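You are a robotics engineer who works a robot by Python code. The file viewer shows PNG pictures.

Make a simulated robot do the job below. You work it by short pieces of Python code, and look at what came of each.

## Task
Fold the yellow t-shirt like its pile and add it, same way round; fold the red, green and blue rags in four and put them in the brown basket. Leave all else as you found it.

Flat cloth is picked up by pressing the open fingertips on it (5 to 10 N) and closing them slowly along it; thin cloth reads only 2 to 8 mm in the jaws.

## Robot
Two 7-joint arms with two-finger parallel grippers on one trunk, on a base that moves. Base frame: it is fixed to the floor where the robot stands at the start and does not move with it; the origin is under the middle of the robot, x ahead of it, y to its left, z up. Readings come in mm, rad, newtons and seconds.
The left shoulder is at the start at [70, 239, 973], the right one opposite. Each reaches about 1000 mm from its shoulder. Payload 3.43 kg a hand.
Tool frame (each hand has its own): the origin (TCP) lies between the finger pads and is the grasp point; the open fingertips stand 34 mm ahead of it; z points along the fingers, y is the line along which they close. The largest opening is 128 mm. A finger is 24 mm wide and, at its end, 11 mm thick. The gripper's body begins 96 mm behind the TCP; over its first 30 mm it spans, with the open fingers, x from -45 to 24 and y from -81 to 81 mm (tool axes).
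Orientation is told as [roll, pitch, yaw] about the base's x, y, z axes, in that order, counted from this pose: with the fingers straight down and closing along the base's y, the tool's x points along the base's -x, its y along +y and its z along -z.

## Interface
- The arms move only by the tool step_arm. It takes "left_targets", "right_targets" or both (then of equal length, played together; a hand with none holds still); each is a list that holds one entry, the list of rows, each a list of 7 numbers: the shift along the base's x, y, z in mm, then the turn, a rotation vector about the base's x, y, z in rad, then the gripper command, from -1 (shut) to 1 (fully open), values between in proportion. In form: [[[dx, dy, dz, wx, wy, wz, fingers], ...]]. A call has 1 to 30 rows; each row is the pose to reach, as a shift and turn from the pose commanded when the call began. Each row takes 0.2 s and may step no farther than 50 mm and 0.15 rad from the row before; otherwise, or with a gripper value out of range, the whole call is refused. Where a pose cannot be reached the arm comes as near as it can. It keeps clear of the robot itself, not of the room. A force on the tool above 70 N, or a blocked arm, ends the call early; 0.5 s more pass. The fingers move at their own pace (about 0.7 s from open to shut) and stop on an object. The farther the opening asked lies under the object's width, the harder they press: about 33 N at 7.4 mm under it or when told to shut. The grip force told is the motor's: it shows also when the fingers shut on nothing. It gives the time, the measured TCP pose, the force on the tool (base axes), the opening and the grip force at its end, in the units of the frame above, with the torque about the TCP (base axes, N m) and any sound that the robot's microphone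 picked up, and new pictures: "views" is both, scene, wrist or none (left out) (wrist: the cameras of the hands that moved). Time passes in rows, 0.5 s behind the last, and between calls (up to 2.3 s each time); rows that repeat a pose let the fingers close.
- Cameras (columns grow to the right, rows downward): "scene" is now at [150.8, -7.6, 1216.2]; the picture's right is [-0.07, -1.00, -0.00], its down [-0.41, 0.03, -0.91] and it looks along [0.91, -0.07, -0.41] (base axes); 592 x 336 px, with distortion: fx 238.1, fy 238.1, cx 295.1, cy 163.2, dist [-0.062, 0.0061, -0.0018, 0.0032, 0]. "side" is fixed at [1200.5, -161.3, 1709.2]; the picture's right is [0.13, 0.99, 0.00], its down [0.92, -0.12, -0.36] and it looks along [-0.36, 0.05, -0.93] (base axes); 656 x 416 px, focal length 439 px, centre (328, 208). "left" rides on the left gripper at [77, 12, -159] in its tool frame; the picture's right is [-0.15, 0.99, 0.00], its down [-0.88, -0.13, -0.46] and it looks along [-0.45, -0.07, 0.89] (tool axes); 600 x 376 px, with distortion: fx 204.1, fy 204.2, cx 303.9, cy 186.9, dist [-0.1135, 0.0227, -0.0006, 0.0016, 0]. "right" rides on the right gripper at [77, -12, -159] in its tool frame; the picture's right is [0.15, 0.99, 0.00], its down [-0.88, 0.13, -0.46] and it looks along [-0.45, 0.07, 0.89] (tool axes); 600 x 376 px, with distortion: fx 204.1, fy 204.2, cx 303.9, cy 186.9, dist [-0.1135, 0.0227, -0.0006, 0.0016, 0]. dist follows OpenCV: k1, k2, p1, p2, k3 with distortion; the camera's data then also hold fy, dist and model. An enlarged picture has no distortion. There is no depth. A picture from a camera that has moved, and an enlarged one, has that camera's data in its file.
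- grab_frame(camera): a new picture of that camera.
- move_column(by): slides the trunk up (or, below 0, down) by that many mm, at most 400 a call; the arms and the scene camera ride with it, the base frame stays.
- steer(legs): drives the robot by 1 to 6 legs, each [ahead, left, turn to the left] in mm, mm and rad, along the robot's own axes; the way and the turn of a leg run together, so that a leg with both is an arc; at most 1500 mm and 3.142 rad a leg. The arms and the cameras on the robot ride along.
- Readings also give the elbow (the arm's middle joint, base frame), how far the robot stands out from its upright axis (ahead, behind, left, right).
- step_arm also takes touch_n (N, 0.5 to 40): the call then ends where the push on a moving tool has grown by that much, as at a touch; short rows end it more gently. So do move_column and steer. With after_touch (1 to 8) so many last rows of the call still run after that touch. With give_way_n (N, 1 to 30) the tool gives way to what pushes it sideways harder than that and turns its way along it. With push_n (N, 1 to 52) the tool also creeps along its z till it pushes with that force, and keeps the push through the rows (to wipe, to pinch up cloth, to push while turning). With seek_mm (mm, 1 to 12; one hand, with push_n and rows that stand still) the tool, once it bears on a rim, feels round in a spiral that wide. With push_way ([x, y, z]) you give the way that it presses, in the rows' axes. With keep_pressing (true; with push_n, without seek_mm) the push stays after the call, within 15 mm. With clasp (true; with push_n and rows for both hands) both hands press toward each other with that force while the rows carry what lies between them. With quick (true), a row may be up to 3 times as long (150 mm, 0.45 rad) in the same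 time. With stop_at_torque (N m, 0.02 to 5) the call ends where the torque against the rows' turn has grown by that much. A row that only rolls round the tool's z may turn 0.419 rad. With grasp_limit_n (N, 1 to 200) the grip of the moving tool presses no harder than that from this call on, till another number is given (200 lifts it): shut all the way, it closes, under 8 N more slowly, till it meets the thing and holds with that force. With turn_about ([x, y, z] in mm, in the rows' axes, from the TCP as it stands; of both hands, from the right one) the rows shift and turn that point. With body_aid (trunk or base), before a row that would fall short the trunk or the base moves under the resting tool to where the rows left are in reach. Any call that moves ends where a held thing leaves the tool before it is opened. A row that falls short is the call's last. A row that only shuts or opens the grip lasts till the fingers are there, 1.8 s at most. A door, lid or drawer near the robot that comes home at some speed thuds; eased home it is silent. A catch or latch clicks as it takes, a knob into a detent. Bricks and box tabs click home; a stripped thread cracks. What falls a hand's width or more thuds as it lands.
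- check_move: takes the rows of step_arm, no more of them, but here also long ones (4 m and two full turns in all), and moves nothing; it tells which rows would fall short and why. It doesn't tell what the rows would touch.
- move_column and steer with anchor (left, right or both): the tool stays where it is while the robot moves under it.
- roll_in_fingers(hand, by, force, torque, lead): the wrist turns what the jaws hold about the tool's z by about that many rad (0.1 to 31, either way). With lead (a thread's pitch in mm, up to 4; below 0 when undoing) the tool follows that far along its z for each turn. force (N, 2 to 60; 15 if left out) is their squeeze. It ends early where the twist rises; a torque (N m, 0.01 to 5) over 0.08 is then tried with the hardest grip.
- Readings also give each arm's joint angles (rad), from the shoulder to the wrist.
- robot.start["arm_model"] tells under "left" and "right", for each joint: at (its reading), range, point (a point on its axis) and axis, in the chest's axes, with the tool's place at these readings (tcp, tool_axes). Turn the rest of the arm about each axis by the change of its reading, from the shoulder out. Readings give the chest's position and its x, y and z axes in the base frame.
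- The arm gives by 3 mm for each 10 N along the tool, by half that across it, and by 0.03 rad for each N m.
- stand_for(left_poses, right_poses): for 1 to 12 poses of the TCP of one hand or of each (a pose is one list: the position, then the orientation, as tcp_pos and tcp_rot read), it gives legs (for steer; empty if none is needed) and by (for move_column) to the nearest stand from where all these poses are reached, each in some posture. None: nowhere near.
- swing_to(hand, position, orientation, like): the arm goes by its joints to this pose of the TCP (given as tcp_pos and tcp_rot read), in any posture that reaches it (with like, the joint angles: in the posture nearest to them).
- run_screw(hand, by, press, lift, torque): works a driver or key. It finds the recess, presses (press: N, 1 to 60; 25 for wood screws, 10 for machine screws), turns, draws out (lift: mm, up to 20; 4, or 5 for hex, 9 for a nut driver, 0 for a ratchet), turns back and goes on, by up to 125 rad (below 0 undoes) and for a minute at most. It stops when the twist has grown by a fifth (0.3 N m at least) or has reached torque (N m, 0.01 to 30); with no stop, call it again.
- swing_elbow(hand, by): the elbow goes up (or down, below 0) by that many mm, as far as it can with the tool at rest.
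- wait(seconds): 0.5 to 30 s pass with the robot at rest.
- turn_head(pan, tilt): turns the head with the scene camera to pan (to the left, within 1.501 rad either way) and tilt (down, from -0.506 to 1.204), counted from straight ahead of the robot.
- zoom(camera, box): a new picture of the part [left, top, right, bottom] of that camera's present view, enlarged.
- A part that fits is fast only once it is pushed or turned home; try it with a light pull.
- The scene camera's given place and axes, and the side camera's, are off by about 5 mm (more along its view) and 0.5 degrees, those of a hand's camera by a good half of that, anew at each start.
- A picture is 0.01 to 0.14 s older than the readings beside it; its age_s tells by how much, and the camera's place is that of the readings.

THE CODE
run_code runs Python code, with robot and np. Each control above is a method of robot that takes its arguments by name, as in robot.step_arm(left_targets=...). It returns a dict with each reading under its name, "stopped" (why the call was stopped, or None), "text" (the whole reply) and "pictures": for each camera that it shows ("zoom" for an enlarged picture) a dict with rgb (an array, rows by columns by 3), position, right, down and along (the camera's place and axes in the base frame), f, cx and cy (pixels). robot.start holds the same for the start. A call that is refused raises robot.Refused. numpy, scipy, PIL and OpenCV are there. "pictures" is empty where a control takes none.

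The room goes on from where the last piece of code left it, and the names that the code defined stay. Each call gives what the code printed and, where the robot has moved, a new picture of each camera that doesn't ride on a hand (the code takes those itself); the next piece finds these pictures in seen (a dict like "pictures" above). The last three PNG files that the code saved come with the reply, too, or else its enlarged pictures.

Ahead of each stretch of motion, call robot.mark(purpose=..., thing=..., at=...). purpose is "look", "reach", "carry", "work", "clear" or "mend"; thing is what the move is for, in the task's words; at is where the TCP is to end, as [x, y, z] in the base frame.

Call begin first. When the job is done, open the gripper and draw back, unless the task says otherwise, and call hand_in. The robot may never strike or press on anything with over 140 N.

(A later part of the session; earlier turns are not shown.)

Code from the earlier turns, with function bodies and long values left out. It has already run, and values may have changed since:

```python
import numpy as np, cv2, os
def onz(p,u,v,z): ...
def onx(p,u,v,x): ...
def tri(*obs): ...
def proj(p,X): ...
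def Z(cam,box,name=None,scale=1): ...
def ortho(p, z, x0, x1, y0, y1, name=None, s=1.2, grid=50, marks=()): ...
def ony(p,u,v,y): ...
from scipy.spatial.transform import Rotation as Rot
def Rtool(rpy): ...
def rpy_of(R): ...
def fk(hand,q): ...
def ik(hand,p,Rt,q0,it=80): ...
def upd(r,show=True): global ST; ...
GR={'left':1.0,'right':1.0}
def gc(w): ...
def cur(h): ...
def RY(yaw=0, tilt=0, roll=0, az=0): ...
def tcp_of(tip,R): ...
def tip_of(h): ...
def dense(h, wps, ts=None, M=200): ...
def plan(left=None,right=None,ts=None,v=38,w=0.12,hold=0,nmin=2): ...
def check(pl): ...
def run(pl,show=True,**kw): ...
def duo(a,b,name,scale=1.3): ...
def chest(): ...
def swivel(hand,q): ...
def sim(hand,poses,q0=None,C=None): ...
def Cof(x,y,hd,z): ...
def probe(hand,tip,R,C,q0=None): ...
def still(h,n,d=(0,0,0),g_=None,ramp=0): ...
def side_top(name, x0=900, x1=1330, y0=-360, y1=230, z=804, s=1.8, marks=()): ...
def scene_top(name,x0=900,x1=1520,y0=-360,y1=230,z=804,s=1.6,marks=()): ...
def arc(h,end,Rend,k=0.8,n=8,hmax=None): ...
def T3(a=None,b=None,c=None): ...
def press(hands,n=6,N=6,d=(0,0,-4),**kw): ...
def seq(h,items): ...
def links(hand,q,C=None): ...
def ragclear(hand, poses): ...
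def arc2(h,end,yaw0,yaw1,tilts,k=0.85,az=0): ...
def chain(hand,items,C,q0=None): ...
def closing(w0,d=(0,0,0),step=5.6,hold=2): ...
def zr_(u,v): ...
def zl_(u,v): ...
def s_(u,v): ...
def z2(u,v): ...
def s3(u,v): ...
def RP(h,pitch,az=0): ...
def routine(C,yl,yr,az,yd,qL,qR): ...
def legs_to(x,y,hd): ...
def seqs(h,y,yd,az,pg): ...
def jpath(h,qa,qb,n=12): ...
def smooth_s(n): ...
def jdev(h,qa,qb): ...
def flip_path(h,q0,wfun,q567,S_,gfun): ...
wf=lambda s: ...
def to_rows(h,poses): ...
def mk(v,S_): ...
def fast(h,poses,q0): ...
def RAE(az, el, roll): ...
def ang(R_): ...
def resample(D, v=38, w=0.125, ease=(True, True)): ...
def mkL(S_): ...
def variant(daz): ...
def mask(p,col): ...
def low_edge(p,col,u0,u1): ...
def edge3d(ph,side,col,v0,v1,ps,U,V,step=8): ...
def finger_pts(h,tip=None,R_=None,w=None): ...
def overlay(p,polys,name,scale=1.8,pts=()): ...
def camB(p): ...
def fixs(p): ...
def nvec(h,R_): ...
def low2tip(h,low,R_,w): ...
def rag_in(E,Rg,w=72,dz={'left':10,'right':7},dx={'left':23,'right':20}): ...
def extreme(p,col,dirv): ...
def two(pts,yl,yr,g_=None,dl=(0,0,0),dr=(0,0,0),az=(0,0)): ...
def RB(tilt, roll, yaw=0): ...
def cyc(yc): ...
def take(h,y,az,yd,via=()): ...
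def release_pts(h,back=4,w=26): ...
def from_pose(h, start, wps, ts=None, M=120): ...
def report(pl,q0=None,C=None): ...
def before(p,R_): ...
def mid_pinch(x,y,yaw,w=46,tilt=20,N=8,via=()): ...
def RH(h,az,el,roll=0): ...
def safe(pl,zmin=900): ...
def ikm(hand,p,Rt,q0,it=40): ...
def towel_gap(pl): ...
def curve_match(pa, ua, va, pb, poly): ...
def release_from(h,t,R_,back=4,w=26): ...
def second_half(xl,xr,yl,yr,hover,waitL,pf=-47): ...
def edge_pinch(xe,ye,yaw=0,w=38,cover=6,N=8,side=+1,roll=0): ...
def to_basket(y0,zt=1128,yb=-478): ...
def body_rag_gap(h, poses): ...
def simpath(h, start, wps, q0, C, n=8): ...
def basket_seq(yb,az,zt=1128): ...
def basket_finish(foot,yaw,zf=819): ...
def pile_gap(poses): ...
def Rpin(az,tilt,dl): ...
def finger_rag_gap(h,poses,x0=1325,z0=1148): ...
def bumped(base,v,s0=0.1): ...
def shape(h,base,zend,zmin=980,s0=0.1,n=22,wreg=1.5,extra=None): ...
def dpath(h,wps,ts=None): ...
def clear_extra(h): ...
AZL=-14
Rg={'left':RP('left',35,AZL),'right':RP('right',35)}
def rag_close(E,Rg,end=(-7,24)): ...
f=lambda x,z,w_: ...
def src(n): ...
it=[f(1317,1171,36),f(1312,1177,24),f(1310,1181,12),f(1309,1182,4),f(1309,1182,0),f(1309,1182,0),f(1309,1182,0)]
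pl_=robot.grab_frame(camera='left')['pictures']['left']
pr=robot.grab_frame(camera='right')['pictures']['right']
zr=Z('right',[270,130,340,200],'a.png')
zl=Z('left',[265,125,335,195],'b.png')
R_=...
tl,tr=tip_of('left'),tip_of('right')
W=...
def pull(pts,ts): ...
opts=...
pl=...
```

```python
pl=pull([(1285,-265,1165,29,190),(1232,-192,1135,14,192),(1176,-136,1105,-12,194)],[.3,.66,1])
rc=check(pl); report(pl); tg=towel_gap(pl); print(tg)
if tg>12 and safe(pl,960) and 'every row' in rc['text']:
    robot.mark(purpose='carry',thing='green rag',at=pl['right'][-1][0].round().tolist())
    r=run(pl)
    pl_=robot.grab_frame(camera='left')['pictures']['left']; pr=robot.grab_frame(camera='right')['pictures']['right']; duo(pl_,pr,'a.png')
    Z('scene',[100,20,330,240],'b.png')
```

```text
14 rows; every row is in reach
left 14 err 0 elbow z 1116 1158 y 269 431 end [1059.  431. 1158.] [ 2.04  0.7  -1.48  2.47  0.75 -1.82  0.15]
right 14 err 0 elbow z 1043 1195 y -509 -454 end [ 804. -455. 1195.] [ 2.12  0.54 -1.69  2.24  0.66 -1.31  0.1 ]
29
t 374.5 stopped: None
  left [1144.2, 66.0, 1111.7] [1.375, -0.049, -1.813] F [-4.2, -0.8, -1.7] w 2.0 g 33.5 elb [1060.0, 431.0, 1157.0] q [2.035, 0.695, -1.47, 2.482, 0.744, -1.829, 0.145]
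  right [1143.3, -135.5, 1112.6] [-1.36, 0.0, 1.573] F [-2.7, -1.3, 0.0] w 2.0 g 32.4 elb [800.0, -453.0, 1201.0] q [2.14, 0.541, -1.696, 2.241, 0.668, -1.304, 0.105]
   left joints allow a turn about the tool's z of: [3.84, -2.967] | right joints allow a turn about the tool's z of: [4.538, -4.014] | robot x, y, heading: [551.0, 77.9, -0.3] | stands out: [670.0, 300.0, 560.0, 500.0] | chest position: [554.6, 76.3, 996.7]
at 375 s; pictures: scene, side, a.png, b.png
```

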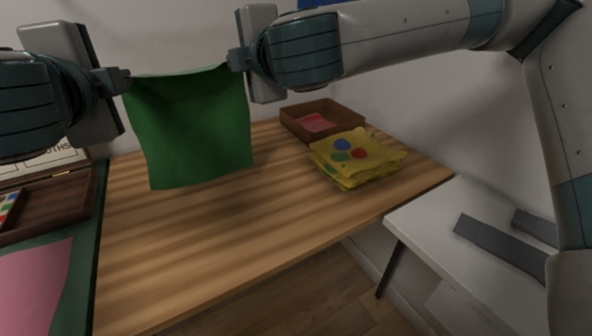

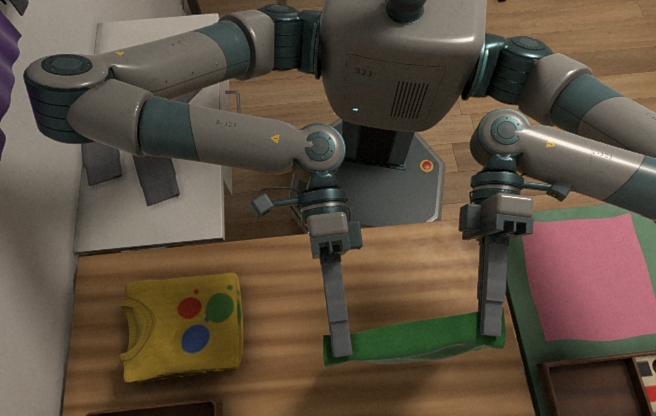

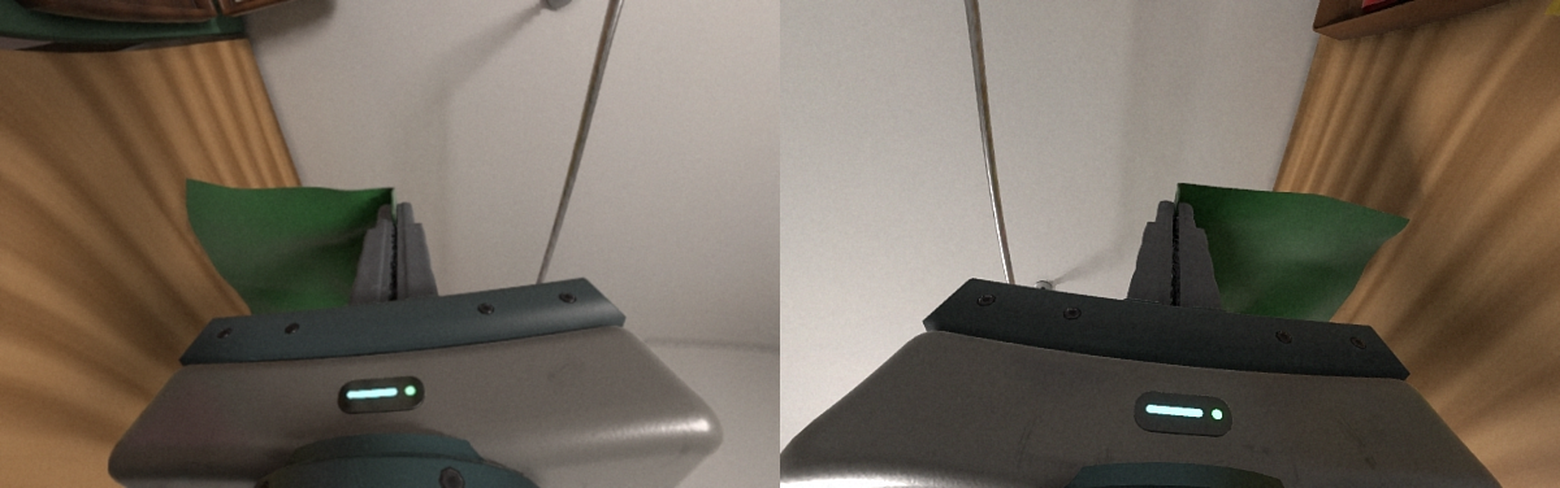

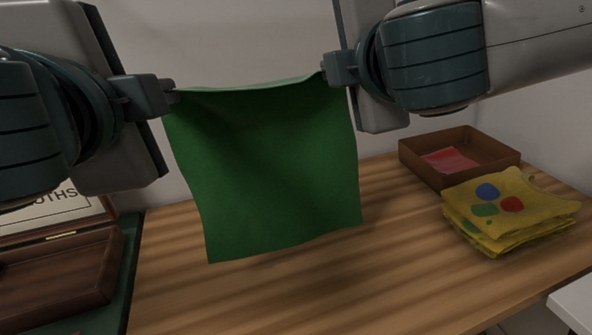

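```python
zs=Z('side',[310,280,520,390],'a.png',1.6)
zc=fixs(Z('scene',[110,45,280,205],'b.png',1.6))
zl=Z('left',[130,120,330,250]); zr=Z('right',[290,120,500,250]); duo(zl,zr,'c.png',1.2)
cl=extreme(zl,'green',(-1,-0.6)); cr=extreme(zr,'green',(1,-0.3))
sl=extreme(zc,'green',(-0.6,1)); sr=extreme(zc,'green',(0.8,1))
print(cl,cr,sl,sr)
BL=tri((zl,*cl),(zc,*sl)); BR=tri((zr,*cr),(zc,*sr)); print(BL,BR,np.linalg.norm(BL[0]-BR[0]))
print(tip_of('left'),tip_of('right'))
print(proj(zs,tip_of('left'))*1.6,proj(zs,tip_of('right'))*1.6)
```

```text
(0.0, 78.0) (569.0, 153.0) (212.0, 303.0) (423.0, 254.0)
(array([1189.13179125,   91.79859595,  856.4803402 ]), [4.9, 4.9]) (array([1166.30355786, -151.93915151,  840.17023393]), [0.8, 0.8]) 245.34717715719145
[1176.49922095   57.68663316 1105.09331719] [1176.54731576 -135.42673366 1105.48588536]
[895.61392928 334.72054492] [176.18120262 434.38440784]
at 378 s; pictures: a.png, b.png, c.png
```

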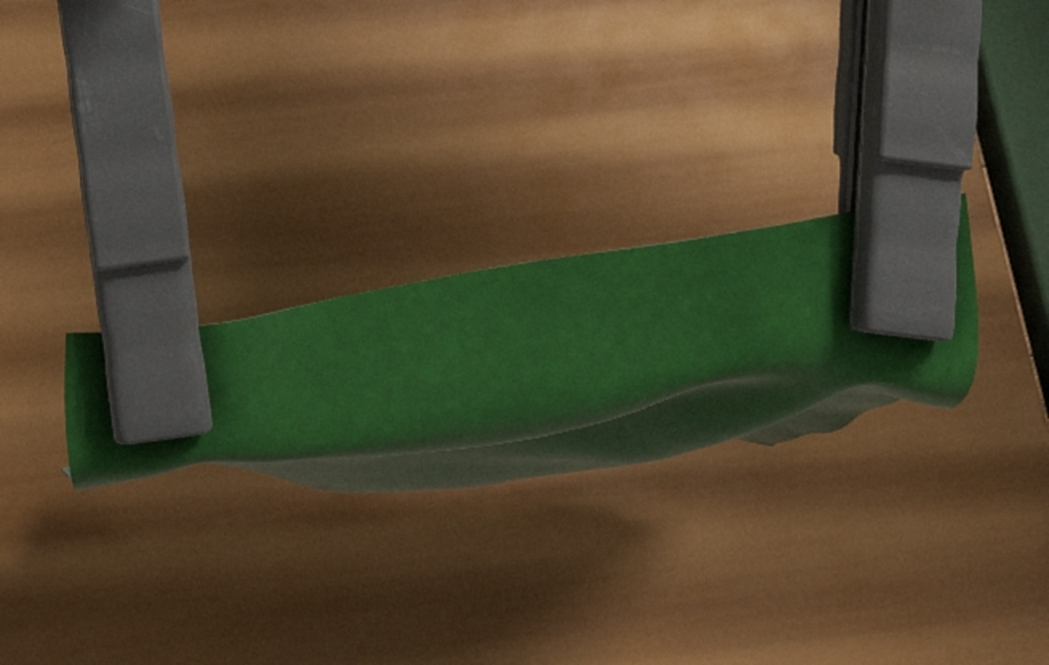

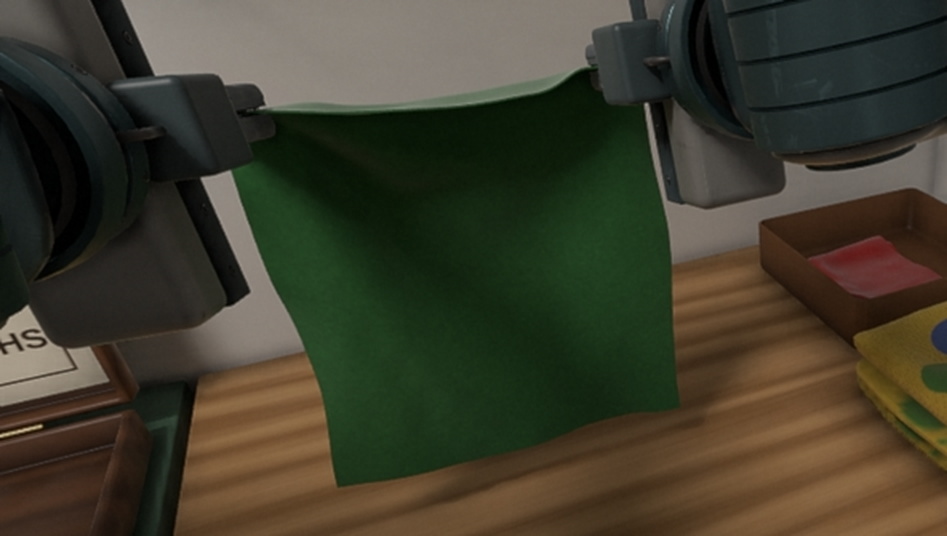

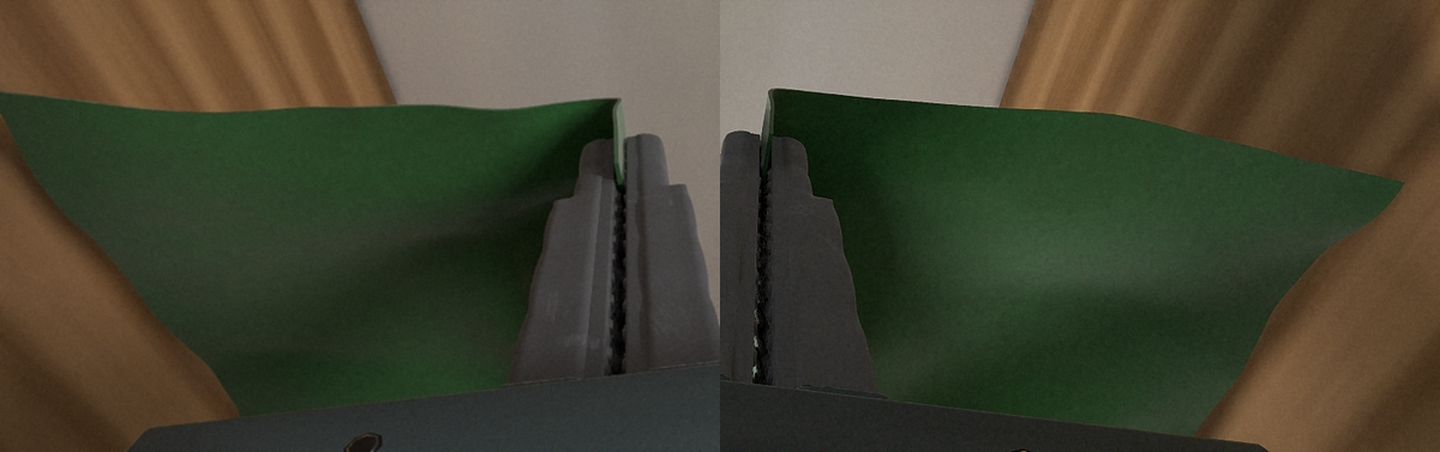

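```python
zl=Z('left',[110,110,330,250]); cl=extreme(zl,'green',(-1,-0.6)); BL=tri((zl,*cl),(zc,*sl)); print(cl,BL,np.linalg.norm(BL[0]-BR[0]))
for nm,uv,z_ in (('R corner',(67,333),1111),('R edge in',(200,326),1111),('L corner',(965,195),1112),('L edge in',(851,212),1112),('R tip top',(165,438),1116),('L tip top',(903,334),1116)):
    print(nm,onz(zs,uv[0]/1.6,uv[1]/1.6,z_).round(1))
for h in ('left','right'):
    p,R_=cur(h); print(h,(tip_of(h)+nvec(h,R_)*12).round(1))
```

```text
(52.0, 101.0) (array([1187.78770732,   92.53240955,  856.32205417]), [3.7, 3.7]) 245.94469732349066
R corner [1148.  -160.5 1111. ]
R edge in [1150.8 -125.6 1111. ]
L corner [1144.    83.1 1112. ]
L edge in [1144.4   51.6 1112. ]
R tip top [1177.5 -138.9 1116. ]
L tip top [1177.    55.7 1116. ]
left [1178.9   57.7 1116.8]
right [1179.1 -135.4 1117.2]
at 378 s; pictures: 630_zoom.png
```

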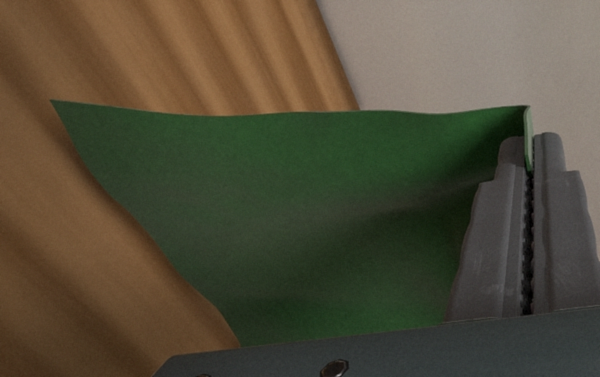

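```python
yl,yr=59.2,-136.6
pl=plan(**two([(1180,1064,-16),(1237,1004,-26),(1293,936,-35)],yl,yr,az=(AZL,0)),ts=[.22,.6,1],v=18)
rc=check(pl); report(pl); tg=towel_gap(pl); print(tg)
if tg>12 and safe(pl,960) and 'every row' in rc['text']:
    robot.mark(purpose='work',thing='green rag',at=pl['right'][-1][0].round().tolist())
    r=run(pl)
    HL=robot.grab_frame(camera='left')['pictures']['left']; HR=robot.grab_frame(camera='right')['pictures']['right']; duo(HL,HR,'a.png')
    ps=scene_top('b.png',1100,1450,-260,180)
```

```text
14 rows; every row is in reach
left 14 err 0 elbow z 1061 1153 y 431 461 end [1075.  462. 1062.] [ 1.77  0.79 -1.56  2.14  0.81 -1.43  0.01]
right 14 err 0 elbow z 1139 1196 y -453 -407 end [ 876. -408. 1140.] [ 1.94  0.38 -1.82  1.79  0.93 -1.04 -0.17]
47
t 381.6 stopped: None
  left [1265.9, 67.7, 955.3] [0.972, -0.143, -1.766] F [-3.2, -1.1, -1.3] w 2.0 g 32.8 elb [1075.0, 462.0, 1063.0] q [1.775, 0.798, -1.55, 2.157, 0.813, -1.443, 0.014]
  right [1264.6, -137.0, 955.6] [-0.963, 0.0, 1.571] F [-1.7, 0.7, -0.5] w 2.0 g 33.6 elb [874.0, -411.0, 1141.0] q [1.951, 0.382, -1.82, 1.808, 0.922, -1.045, -0.157]
   left joints allow a turn about the tool's z of: [3.491, -3.84] | right joints allow a turn about the tool's z of: [4.538, -3.491] | robot x, y, heading: [551.0, 77.9, -0.3] | stands out: [780.0, 300.0, 590.0, 440.0] | chest position: [555.5, 76.6, 996.7]
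at 382 s; pictures: scene, side, a.png, b.png
```

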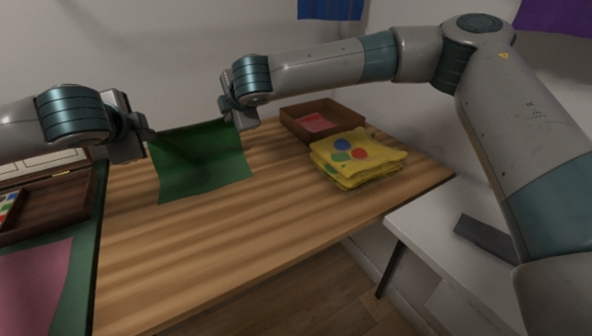

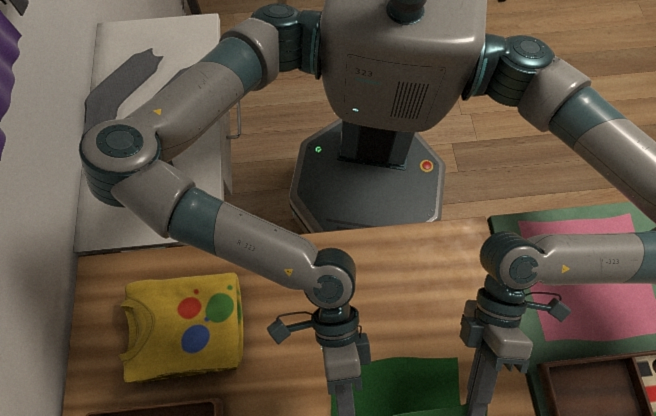

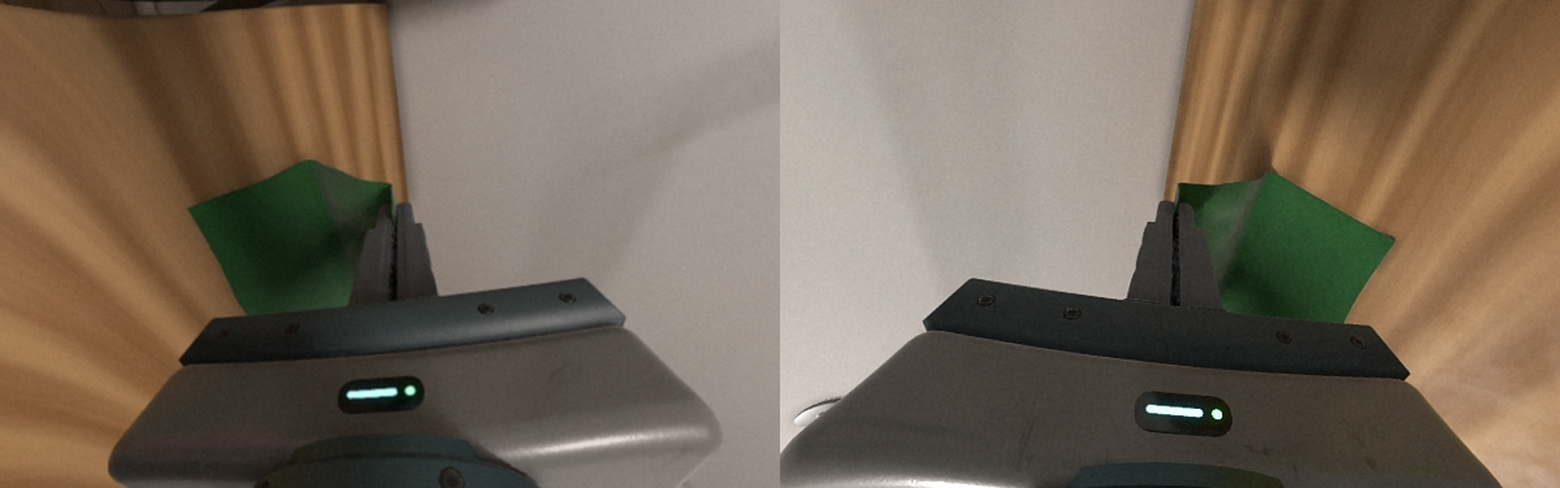

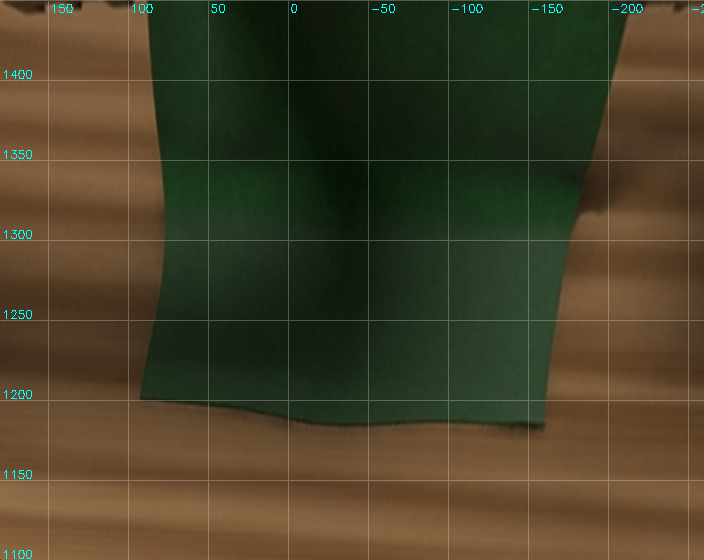

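```python
zl=Z('left',[125,105,325,255]); zr=Z('right',[290,115,490,265]); duo(zl,zr,'a.png',1.2)
FL=onz(zl,*extreme(zl,'green',(-1,-0.6)),802); FR=onz(zr,*extreme(zr,'green',(1,-0.3)),802); print(FL,FR,np.linalg.norm(FL-FR))
ortho(zl,802,1150,1380,-50,150,'b.png',s=2.5); ortho(zr,802,1150,1380,-230,-30,'c.png',s=2.5)
print(tip_of('left'),tip_of('right'))
```

```text
[1201.57932976   93.85533061  802.        ] [1178.36613948 -152.52171033  802.        ] 247.46817675595827
[1292.92137573   59.57329236  936.33155576] [1292.51088636 -136.9943153   936.18396564]
at 382 s; pictures: a.png, b.png, c.png
```

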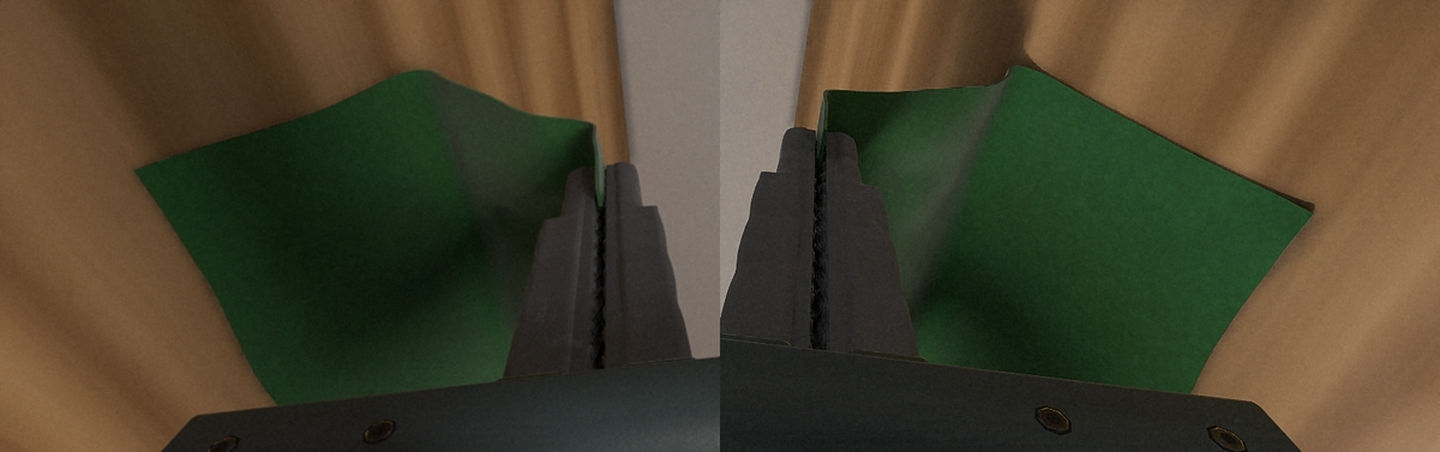

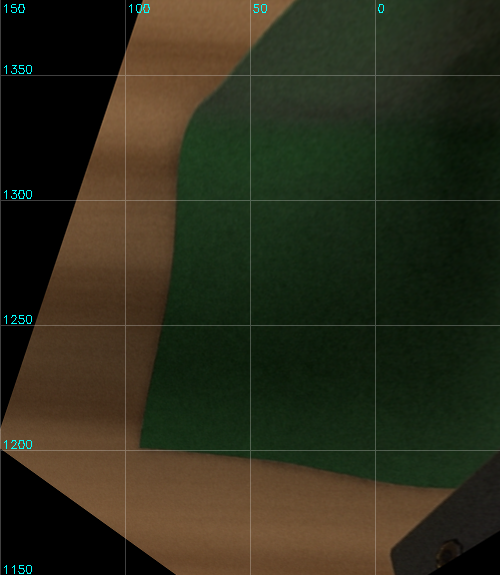

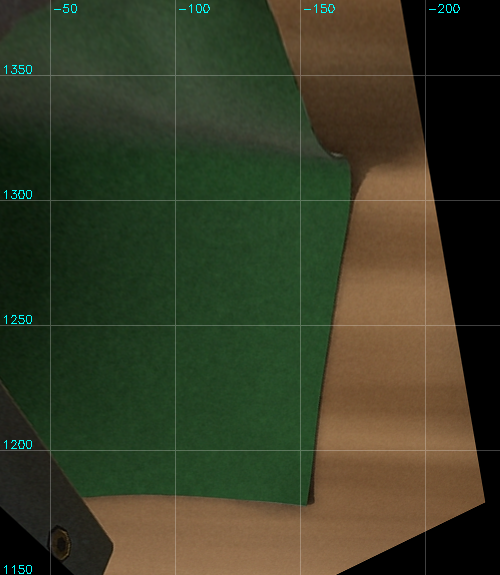

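```python
def RPz(h,p,az=0,yaw=0): return Rot.from_euler('z',yaw,degrees=True).as_matrix()@RP(h,p,az)
def second_half2(TL,TR,az,yaw,hover,waitL,pf=-47,p0=-35):
    W={}
    for h,T,a_ in (('left',TL,az[0]),('right',TR,az[1])):
        t=tip_of(h); x_,y_=T
        W[h]=[((t[0]+2+0.35*((x_-t[0])-((TL[0]+TR[0])/2-t[0])),t[1]+0.1*(y_-t[1]),t[2]-0.33*(t[2]-814)),RPz(h,p0+(pf-p0)*0.35,a_,yaw*0.4),None),((x_+0.56*((tip_of('left')[0]+tip_of('right')[0])/2-(TL[0]+TR[0])/2)-0.2*(x_-(TL[0]+TR[0])/2),(t[1]+y_)/2,814+0.29*(t[2]-814)),RPz(h,p0+(pf-p0)*0.7,a_,yaw*0.8),None),((x_,y_,813),RPz(h,pf,a_,yaw),None)]
    p1=plan(**W,ts=[0.27,0.63,1],v=16)
    rel={h:release_from(h,W[h][-1][0],W[h][-1][1]) for h in W}
    D={'left':from_pose('left',rel['left'][-1],[(rel['left'][-1][0]+[-6,2,35],RPz('left',pf-1,az[0],yaw),None),waitL],ts=[0.25,1]),
       'right':from_pose('right',rel['right'][-1],[(rel['right'][-1][0]+[-8,0,30],RPz('right',pf-4,az[1],yaw),None),hover],ts=[0.15,1])}
    p2=resample(D,v=30,ease=(False,True))
    return p1,{h:seq(h,rel[h])+p2[h] for h in rel},W
p1,p2,W=second_half2((1230,74),(1199,-118),(AZL,0),-8,((1245,-140,885),RY(-5,0),34),((1240,140,985),RP('left',-42,-14),40))
for h in W: print(h,[np.round(a[0]).tolist() for a in W[h]])
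al={h:p1[h]+p2[h] for h in p1}; check(al); report(p1); report(al); print(towel_gap(al),pile_gap(al['right']))
# lowest finger / body points
for h in al:
    print(h,min(min((p+R_@[a,sg*((g_+1)*64+11),34])[2] for a in(-12,12) for sg in(1,-1)) for p,R_,g_ in al[h]).round(1), min(min((p+R_@[a,b,-96])[2] for a in(-45,24) for b in(81,-81)) for p,R_,g_ in al[h]).round(1))
```

```text
left [[1300.0, 61.0, 896.0], [1271.0, 67.0, 849.0], [1230, 74, 813]]
right [[1289.0, -135.0, 896.0], [1246.0, -127.0, 849.0], [1199, -118, 813]]
34 rows; every row is in reach
left 13 err 0 elbow z 1009 1058 y 462 501 end [1061.  502. 1009.] [ 1.62  0.9  -1.61  2.27  0.85 -1.28 -0.02]
right 13 err 0 elbow z 1104 1137 y -407 -394 end [ 898. -395. 1105.] [ 1.86  0.33 -1.88  1.99  0.95 -1.26  0.11]
left 34 err 0 elbow z 1009 1088 y 462 535 end [1027.  535. 1088.] [ 1.91  0.98 -1.47  2.24  1.14 -1.47 -0.11]
right 34 err 0 elbow z 1104 1147 y -407 -288 end [ 944. -289. 1112.] [ 1.85  0.06 -1.67  0.92  1.85 -1.67  0.64]
98 136
left 791.5 845.8
right 793.6 852.8
at 382 s; pictures: scene, side
```

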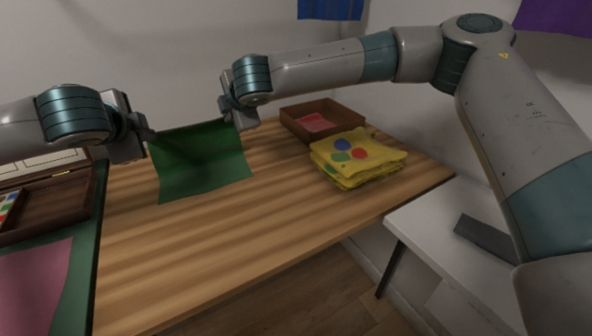

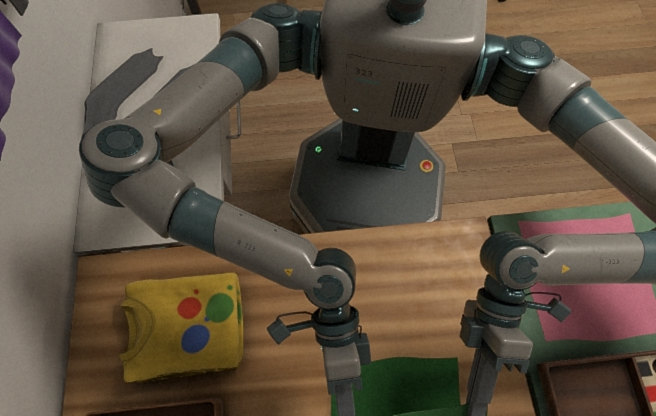

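```python
for h in al:
    print(h,min(min((p+R_@[a,sg*((g_+1)*32+11),34])[2] for a in(-12,12) for sg in(1,-1)) for p,R_,g_ in al[h]).round(1))
for P_ in (p1,p2):
    n_=len(P_['left']); P_['left']=[(p+[0,0,1.5*(1 if P_ is p2 else (i+1)/n_)],R_,g_) for i,(p,R_,g_) in enumerate(P_['left'])]
robot.mark(purpose='work',thing='green rag',at=p1['right'][-1][0].round().tolist())
r=run(p1)
zl=Z('left',[200,80,400,230]); zr=Z('right',[200,80,400,230]); duo(zl,zr,'a.png',1.2)
ps=scene_top('b.png',1100,1450,-260,180)
```

```text
left 801.0
right 803.1
t 385.3 stopped: None
  left [1208.7, 85.0, 838.5] [0.766, -0.174, -1.88] F [-2.2, -1.5, -1.0] w 2.0 g 32.6 elb [1060.0, 502.0, 1012.0] q [1.628, 0.906, -1.602, 2.279, 0.855, -1.293, -0.021]
  right [1176.0, -114.7, 837.6] [-0.747, 0.002, 1.431] F [-1.0, -0.3, 0.5] w 2.0 g 32.9 elb [897.0, -395.0, 1108.0] q [1.866, 0.328, -1.88, 2.004, 0.956, -1.267, 0.12]
   left joints allow a turn about the tool's z of: [3.491, -3.84] | right joints allow a turn about the tool's z of: [3.84, -3.665] | robot x, y, heading: [551.0, 77.9, -0.3] | stands out: [690.0, 300.0, 630.0, 420.0] | chest position: [555.3, 76.7, 995.9]
at 385 s; pictures: scene, side, a.png, b.png
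```

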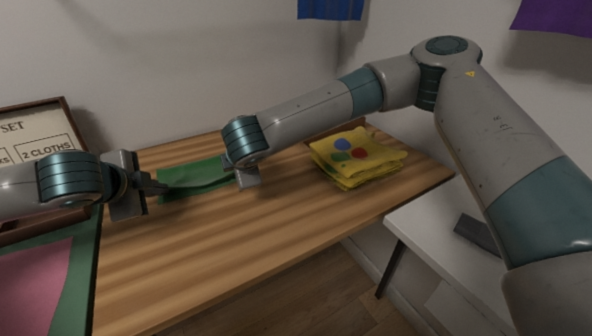

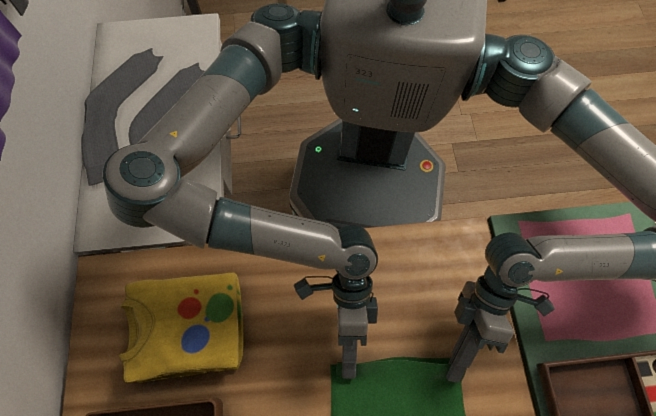

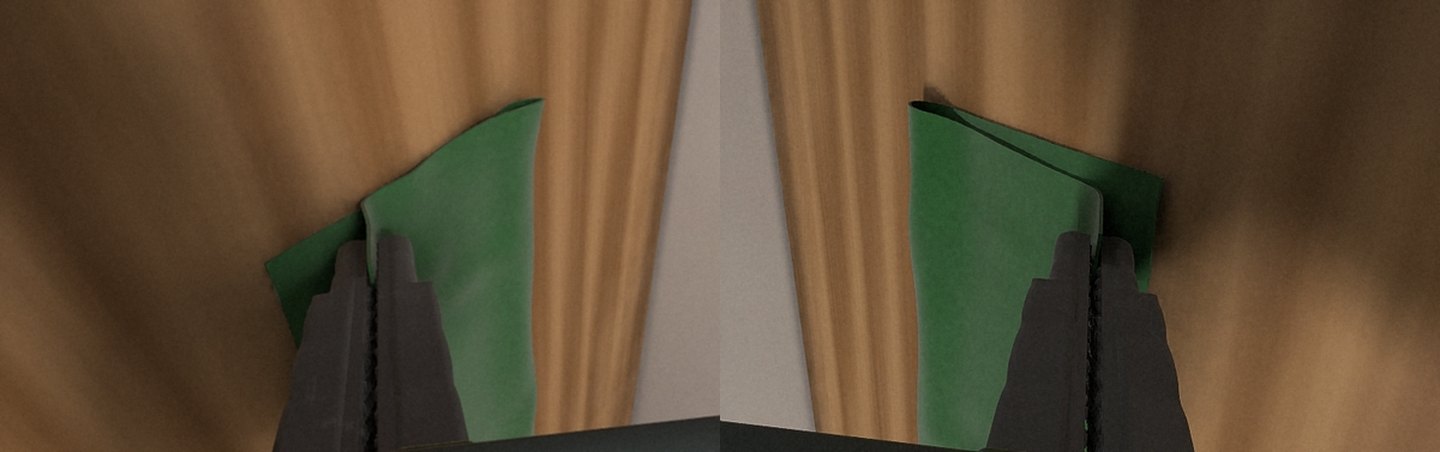

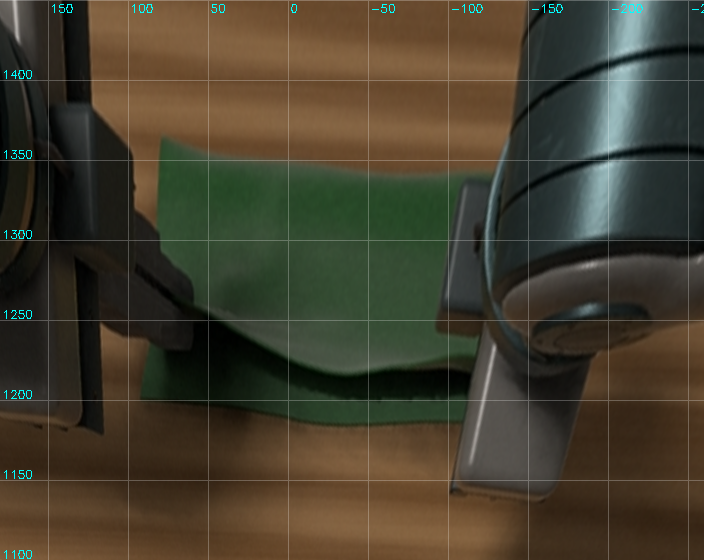

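```python
side_top('a.png',1130,1300,-200,140,z=804,s=3)
ortho(zr,802,1150,1380,-230,-30,'c.png',s=2.5); ortho(zl,802,1150,1380,-50,150,'b.png',s=2.5)
```

```text
at 385 s; pictures: a.png, c.png, b.png
```

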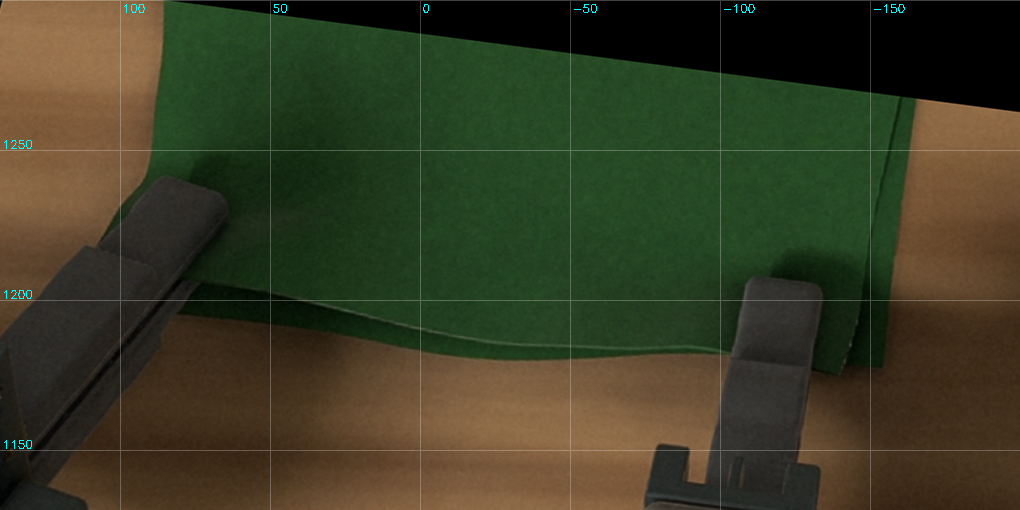

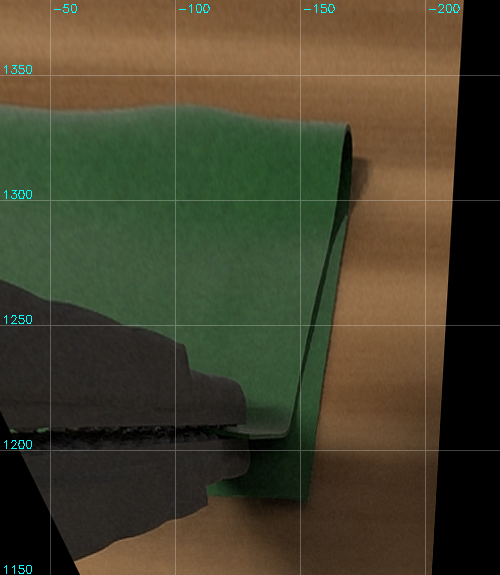

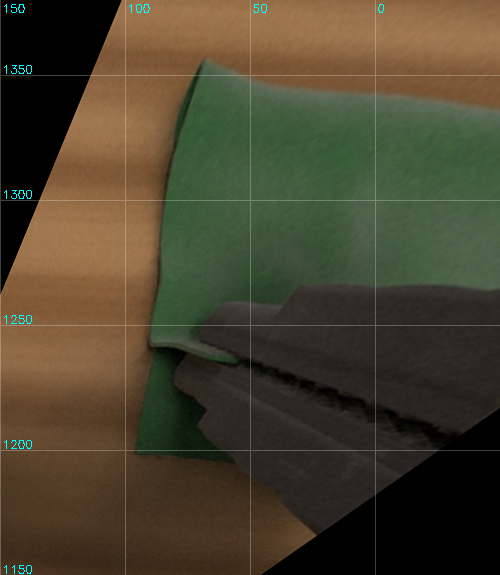

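```python
def release2(az,yaw,hover,waitL,pf=-47,back=(2,-3),dy=(1,2)):
    rel={}
    for h,a_,b_,d_ in (('left',az[0],back[0],dy[0]),('right',az[1],back[1],dy[1])):
        R_=RPz(h,pf,a_,yaw); t=tip_of(h)+[0,d_,0]; t[2]=814.3 if abs(a_)>5 else 813
        rel[h]=release_from(h,t,R_,back=b_)
    D={'left':from_pose('left',rel['left'][-1],[(rel['left'][-1][0]+[-6,2,35],RPz('left',pf-1,az[0],yaw),None),waitL],ts=[0.25,1]),
       'right':from_pose('right',rel['right'][-1],[(rel['right'][-1][0]+[-8,0,30],RPz('right',pf-4,az[1],yaw),None),hover],ts=[0.15,1])}
    p2=resample(D,v=30,ease=(False,True))
    return {h:seq(h,rel[h])+p2[h] for h in rel}
p2=release2((AZL,0),-8,((1243,-138,880),RY(-7,0),34),((1240,140,985),RP('left',-42,-14),40))
rc=check(p2); report(p2); tg=towel_gap(p2); print(tg,pile_gap(p2['right']))
if tg>12 and safe(p2,960) and 'every row' in rc['text']:
    robot.mark(purpose='reach',thing='green rag',at=p2['right'][-1][0].round().tolist())
    r=run(p2)
    zr=Z('right',[170,60,440,250],'a.png',1.5)
    ortho(zr,803,1150,1380,-230,-30,'c.png',s=3); ps=scene_top('b.png',1100,1450,-260,180)
```

```text
21 rows; every row is in reach
left 21 err 0 elbow z 1010 1087 y 500 535 end [1027.  535. 1088.] [ 1.91  0.98 -1.47  2.24  1.14 -1.48 -0.11]
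right 21 err 0 elbow z 1106 1145 y -399 -290 end [ 944. -291. 1110.] [ 1.85  0.07 -1.68  0.94  1.84 -1.66  0.69]
106 138
t 390.0 stopped: None
  left [1215.9, 148.7, 1007.0] [0.848, -0.161, -1.758] F [-3.0, -0.9, -1.5] w 40.1 g 0.1 elb [1025.0, 536.0, 1091.0] q [1.923, 0.986, -1.468, 2.25, 1.155, -1.475, -0.112]
  right [1243.3, -137.1, 914.4] [0.0, 0.004, -0.124] F [-0.1, 0.8, 0.0] w 34.7 g 0.0 elb [943.0, -295.0, 1110.0] q [1.845, 0.073, -1.656, 0.956, 1.831, -1.674, 0.707]
   left joints allow a turn about the tool's z of: [2.967, -3.316] | right joints allow a turn about the tool's z of: [2.618, -3.665] | robot x, y, heading: [551.0, 77.9, -0.3] | stands out: [780.0, 300.0, 650.0, 320.0] | chest position: [555.6, 77.2, 996.6]
at 390 s; pictures: scene, side, a.png, c.png, b.png
```

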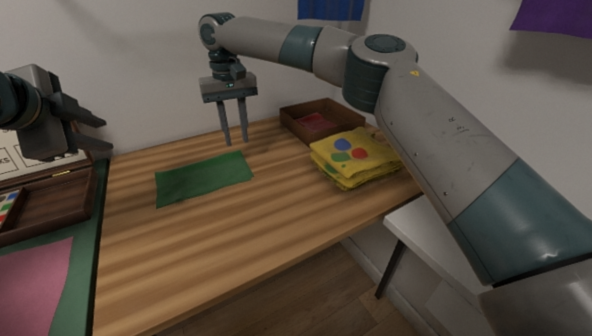

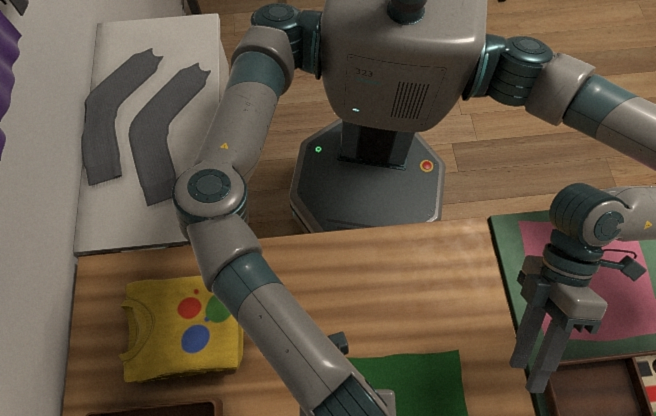

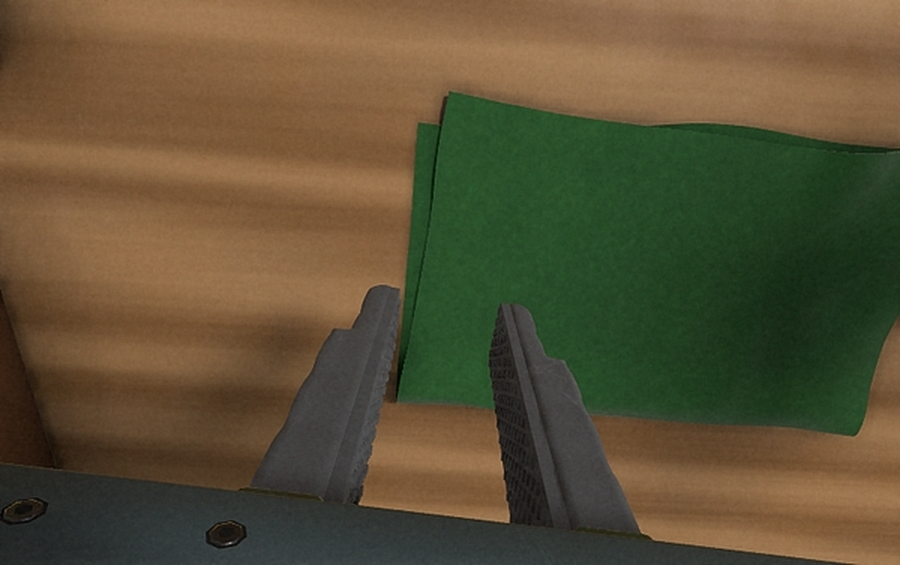

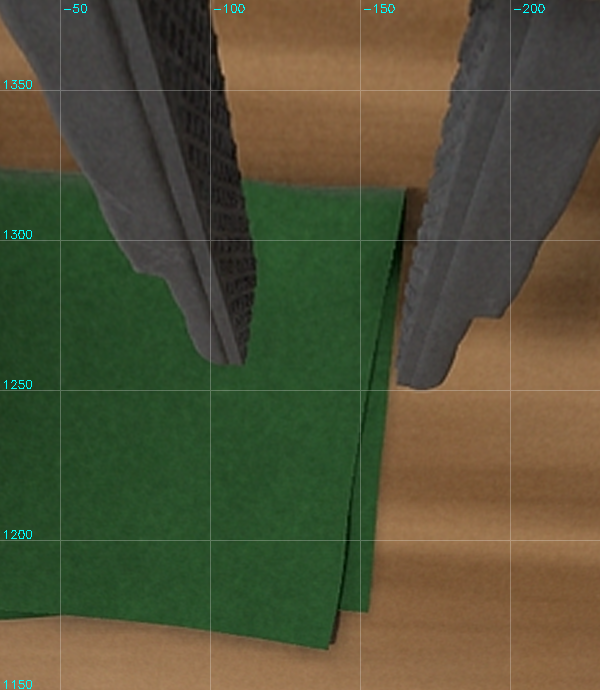

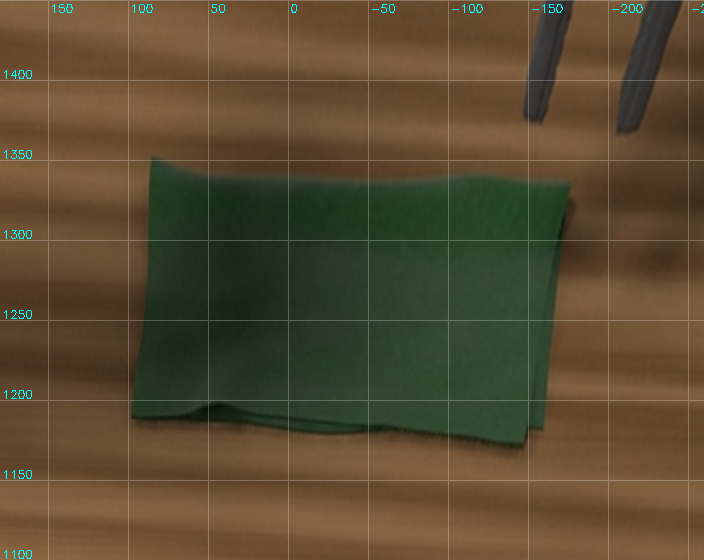

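```python
robot.mark(purpose='reach',thing='green rag',at=[1243,-124,836])
edge_pinch(1241,-158.5,yaw=-6,w=35,cover=6,N=8,roll=1.3)
t=tip_of('right'); R_=cur('right')[1]; print(t)
robot.mark(purpose='carry',thing='green rag',at=(tcp_of(t+[0,2,34],R_)).round().tolist())
r=run(plan(right=[(t+[0,3,34],R_,None)],v=14))
zr=Z('right',[220,90,400,230],'a.png',1.5); Z('scene',[190,125,280,200],'b.png',1.5)
```

```text
pressed [1243.7 -135.7  801.9] [-0.1, -0.5, 8.7] [-0.09, 0.09, -0.01] 34.7 [0.017, -0.003, -0.106]
t 394.5 stopped: None
  left [1215.6, 148.7, 1007.2] [0.848, -0.161, -1.758] F [-2.8, -1.1, -1.9] w 40.1 g 0.1 elb [1025.0, 536.0, 1091.0] q [1.922, 0.988, -1.468, 2.25, 1.152, -1.475, -0.112]
  right [1245.3, -122.1, 835.9] [0.016, -0.007, -0.112] F [-0.5, -1.5, 7.9] w 4.1 g 6.5 elb [950.0, -302.0, 1068.0] q [1.745, 0.084, -1.688, 1.037, 1.777, -1.552, 0.752]
   right joints allow a turn about the tool's z of: [2.269, -3.665] | robot x, y, heading: [551.0, 77.9, -0.3] | stands out: [780.0, 300.0, 650.0, 320.0] | chest position: [554.8, 77.2, 997.0]
[1245.59727473 -121.58602815  801.9051848 ]
t 396.1 stopped: None
  left [1215.9, 148.7, 1007.2] [0.848, -0.161, -1.758] F [-2.7, -0.9, -1.4] w 40.1 g 0.2 elb [1025.0, 536.0, 1091.0] q [1.922, 0.986, -1.468, 2.25, 1.154, -1.475, -0.112]
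  right [1245.4, -118.0, 866.6] [0.017, -0.004, -0.103] F [0.4, 0.7, -0.4] w 2.4 g 33.3 elb [949.0, -295.0, 1083.0] q [1.777, 0.07, -1.658, 1.009, 1.792, -1.6, 0.737]
   right joints allow a turn about the tool's z of: [2.269, -3.665] | robot x, y, heading: [551.0, 77.9, -0.3] | stands out: [780.0, 300.0, 650.0, 310.0] | chest position: [555.6, 77.3, 997.0]
at 396 s; pictures: scene, side, a.png, b.png
```

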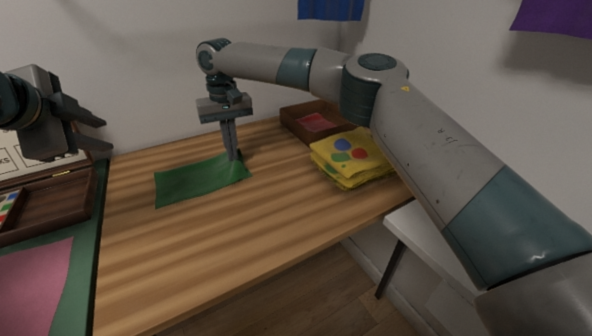

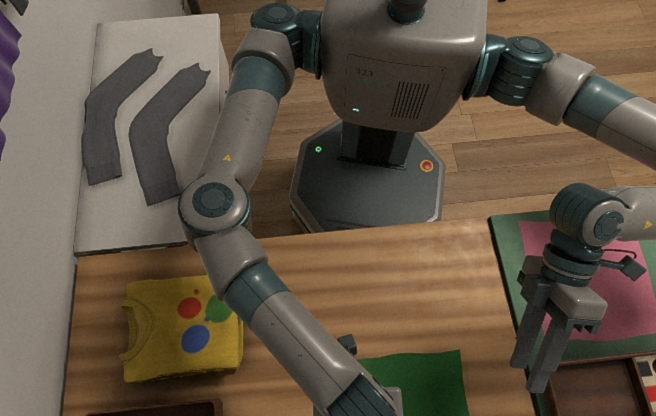

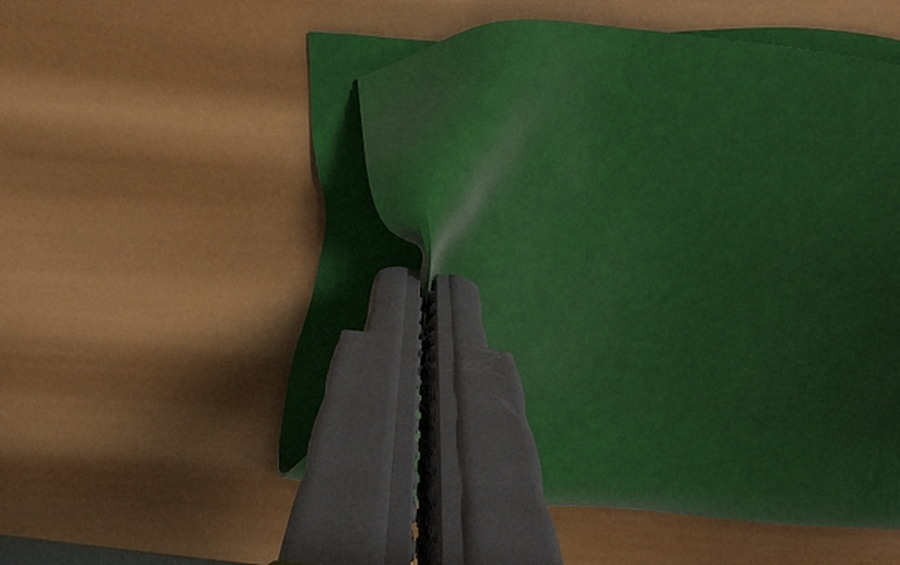

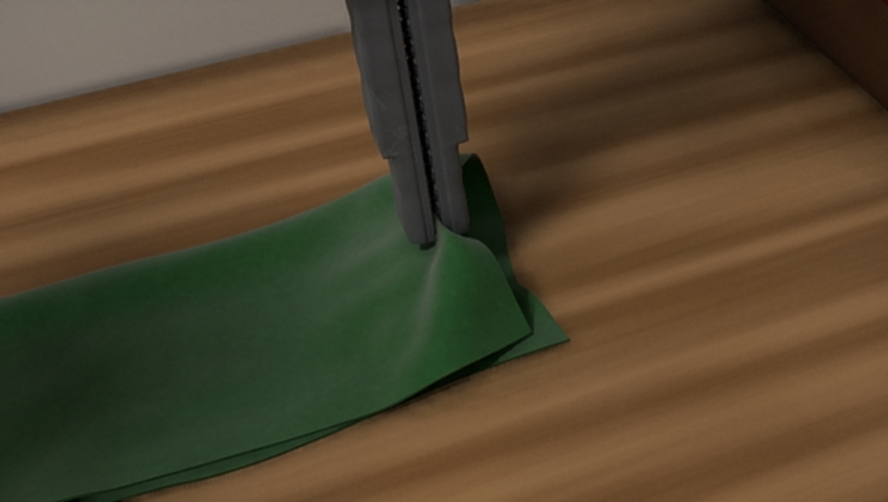

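```python
zr=Z('right',[250,85,360,200]); ortho(zr,802,1150,1340,-200,-60,'a.png',s=4,grid=20)
Z('right',[275,130,335,200],'b.png',1.5); Z('scene',[218,140,256,182],'c.png',1.6)
```

```text
at 396 s; pictures: a.png, b.png, c.png
```

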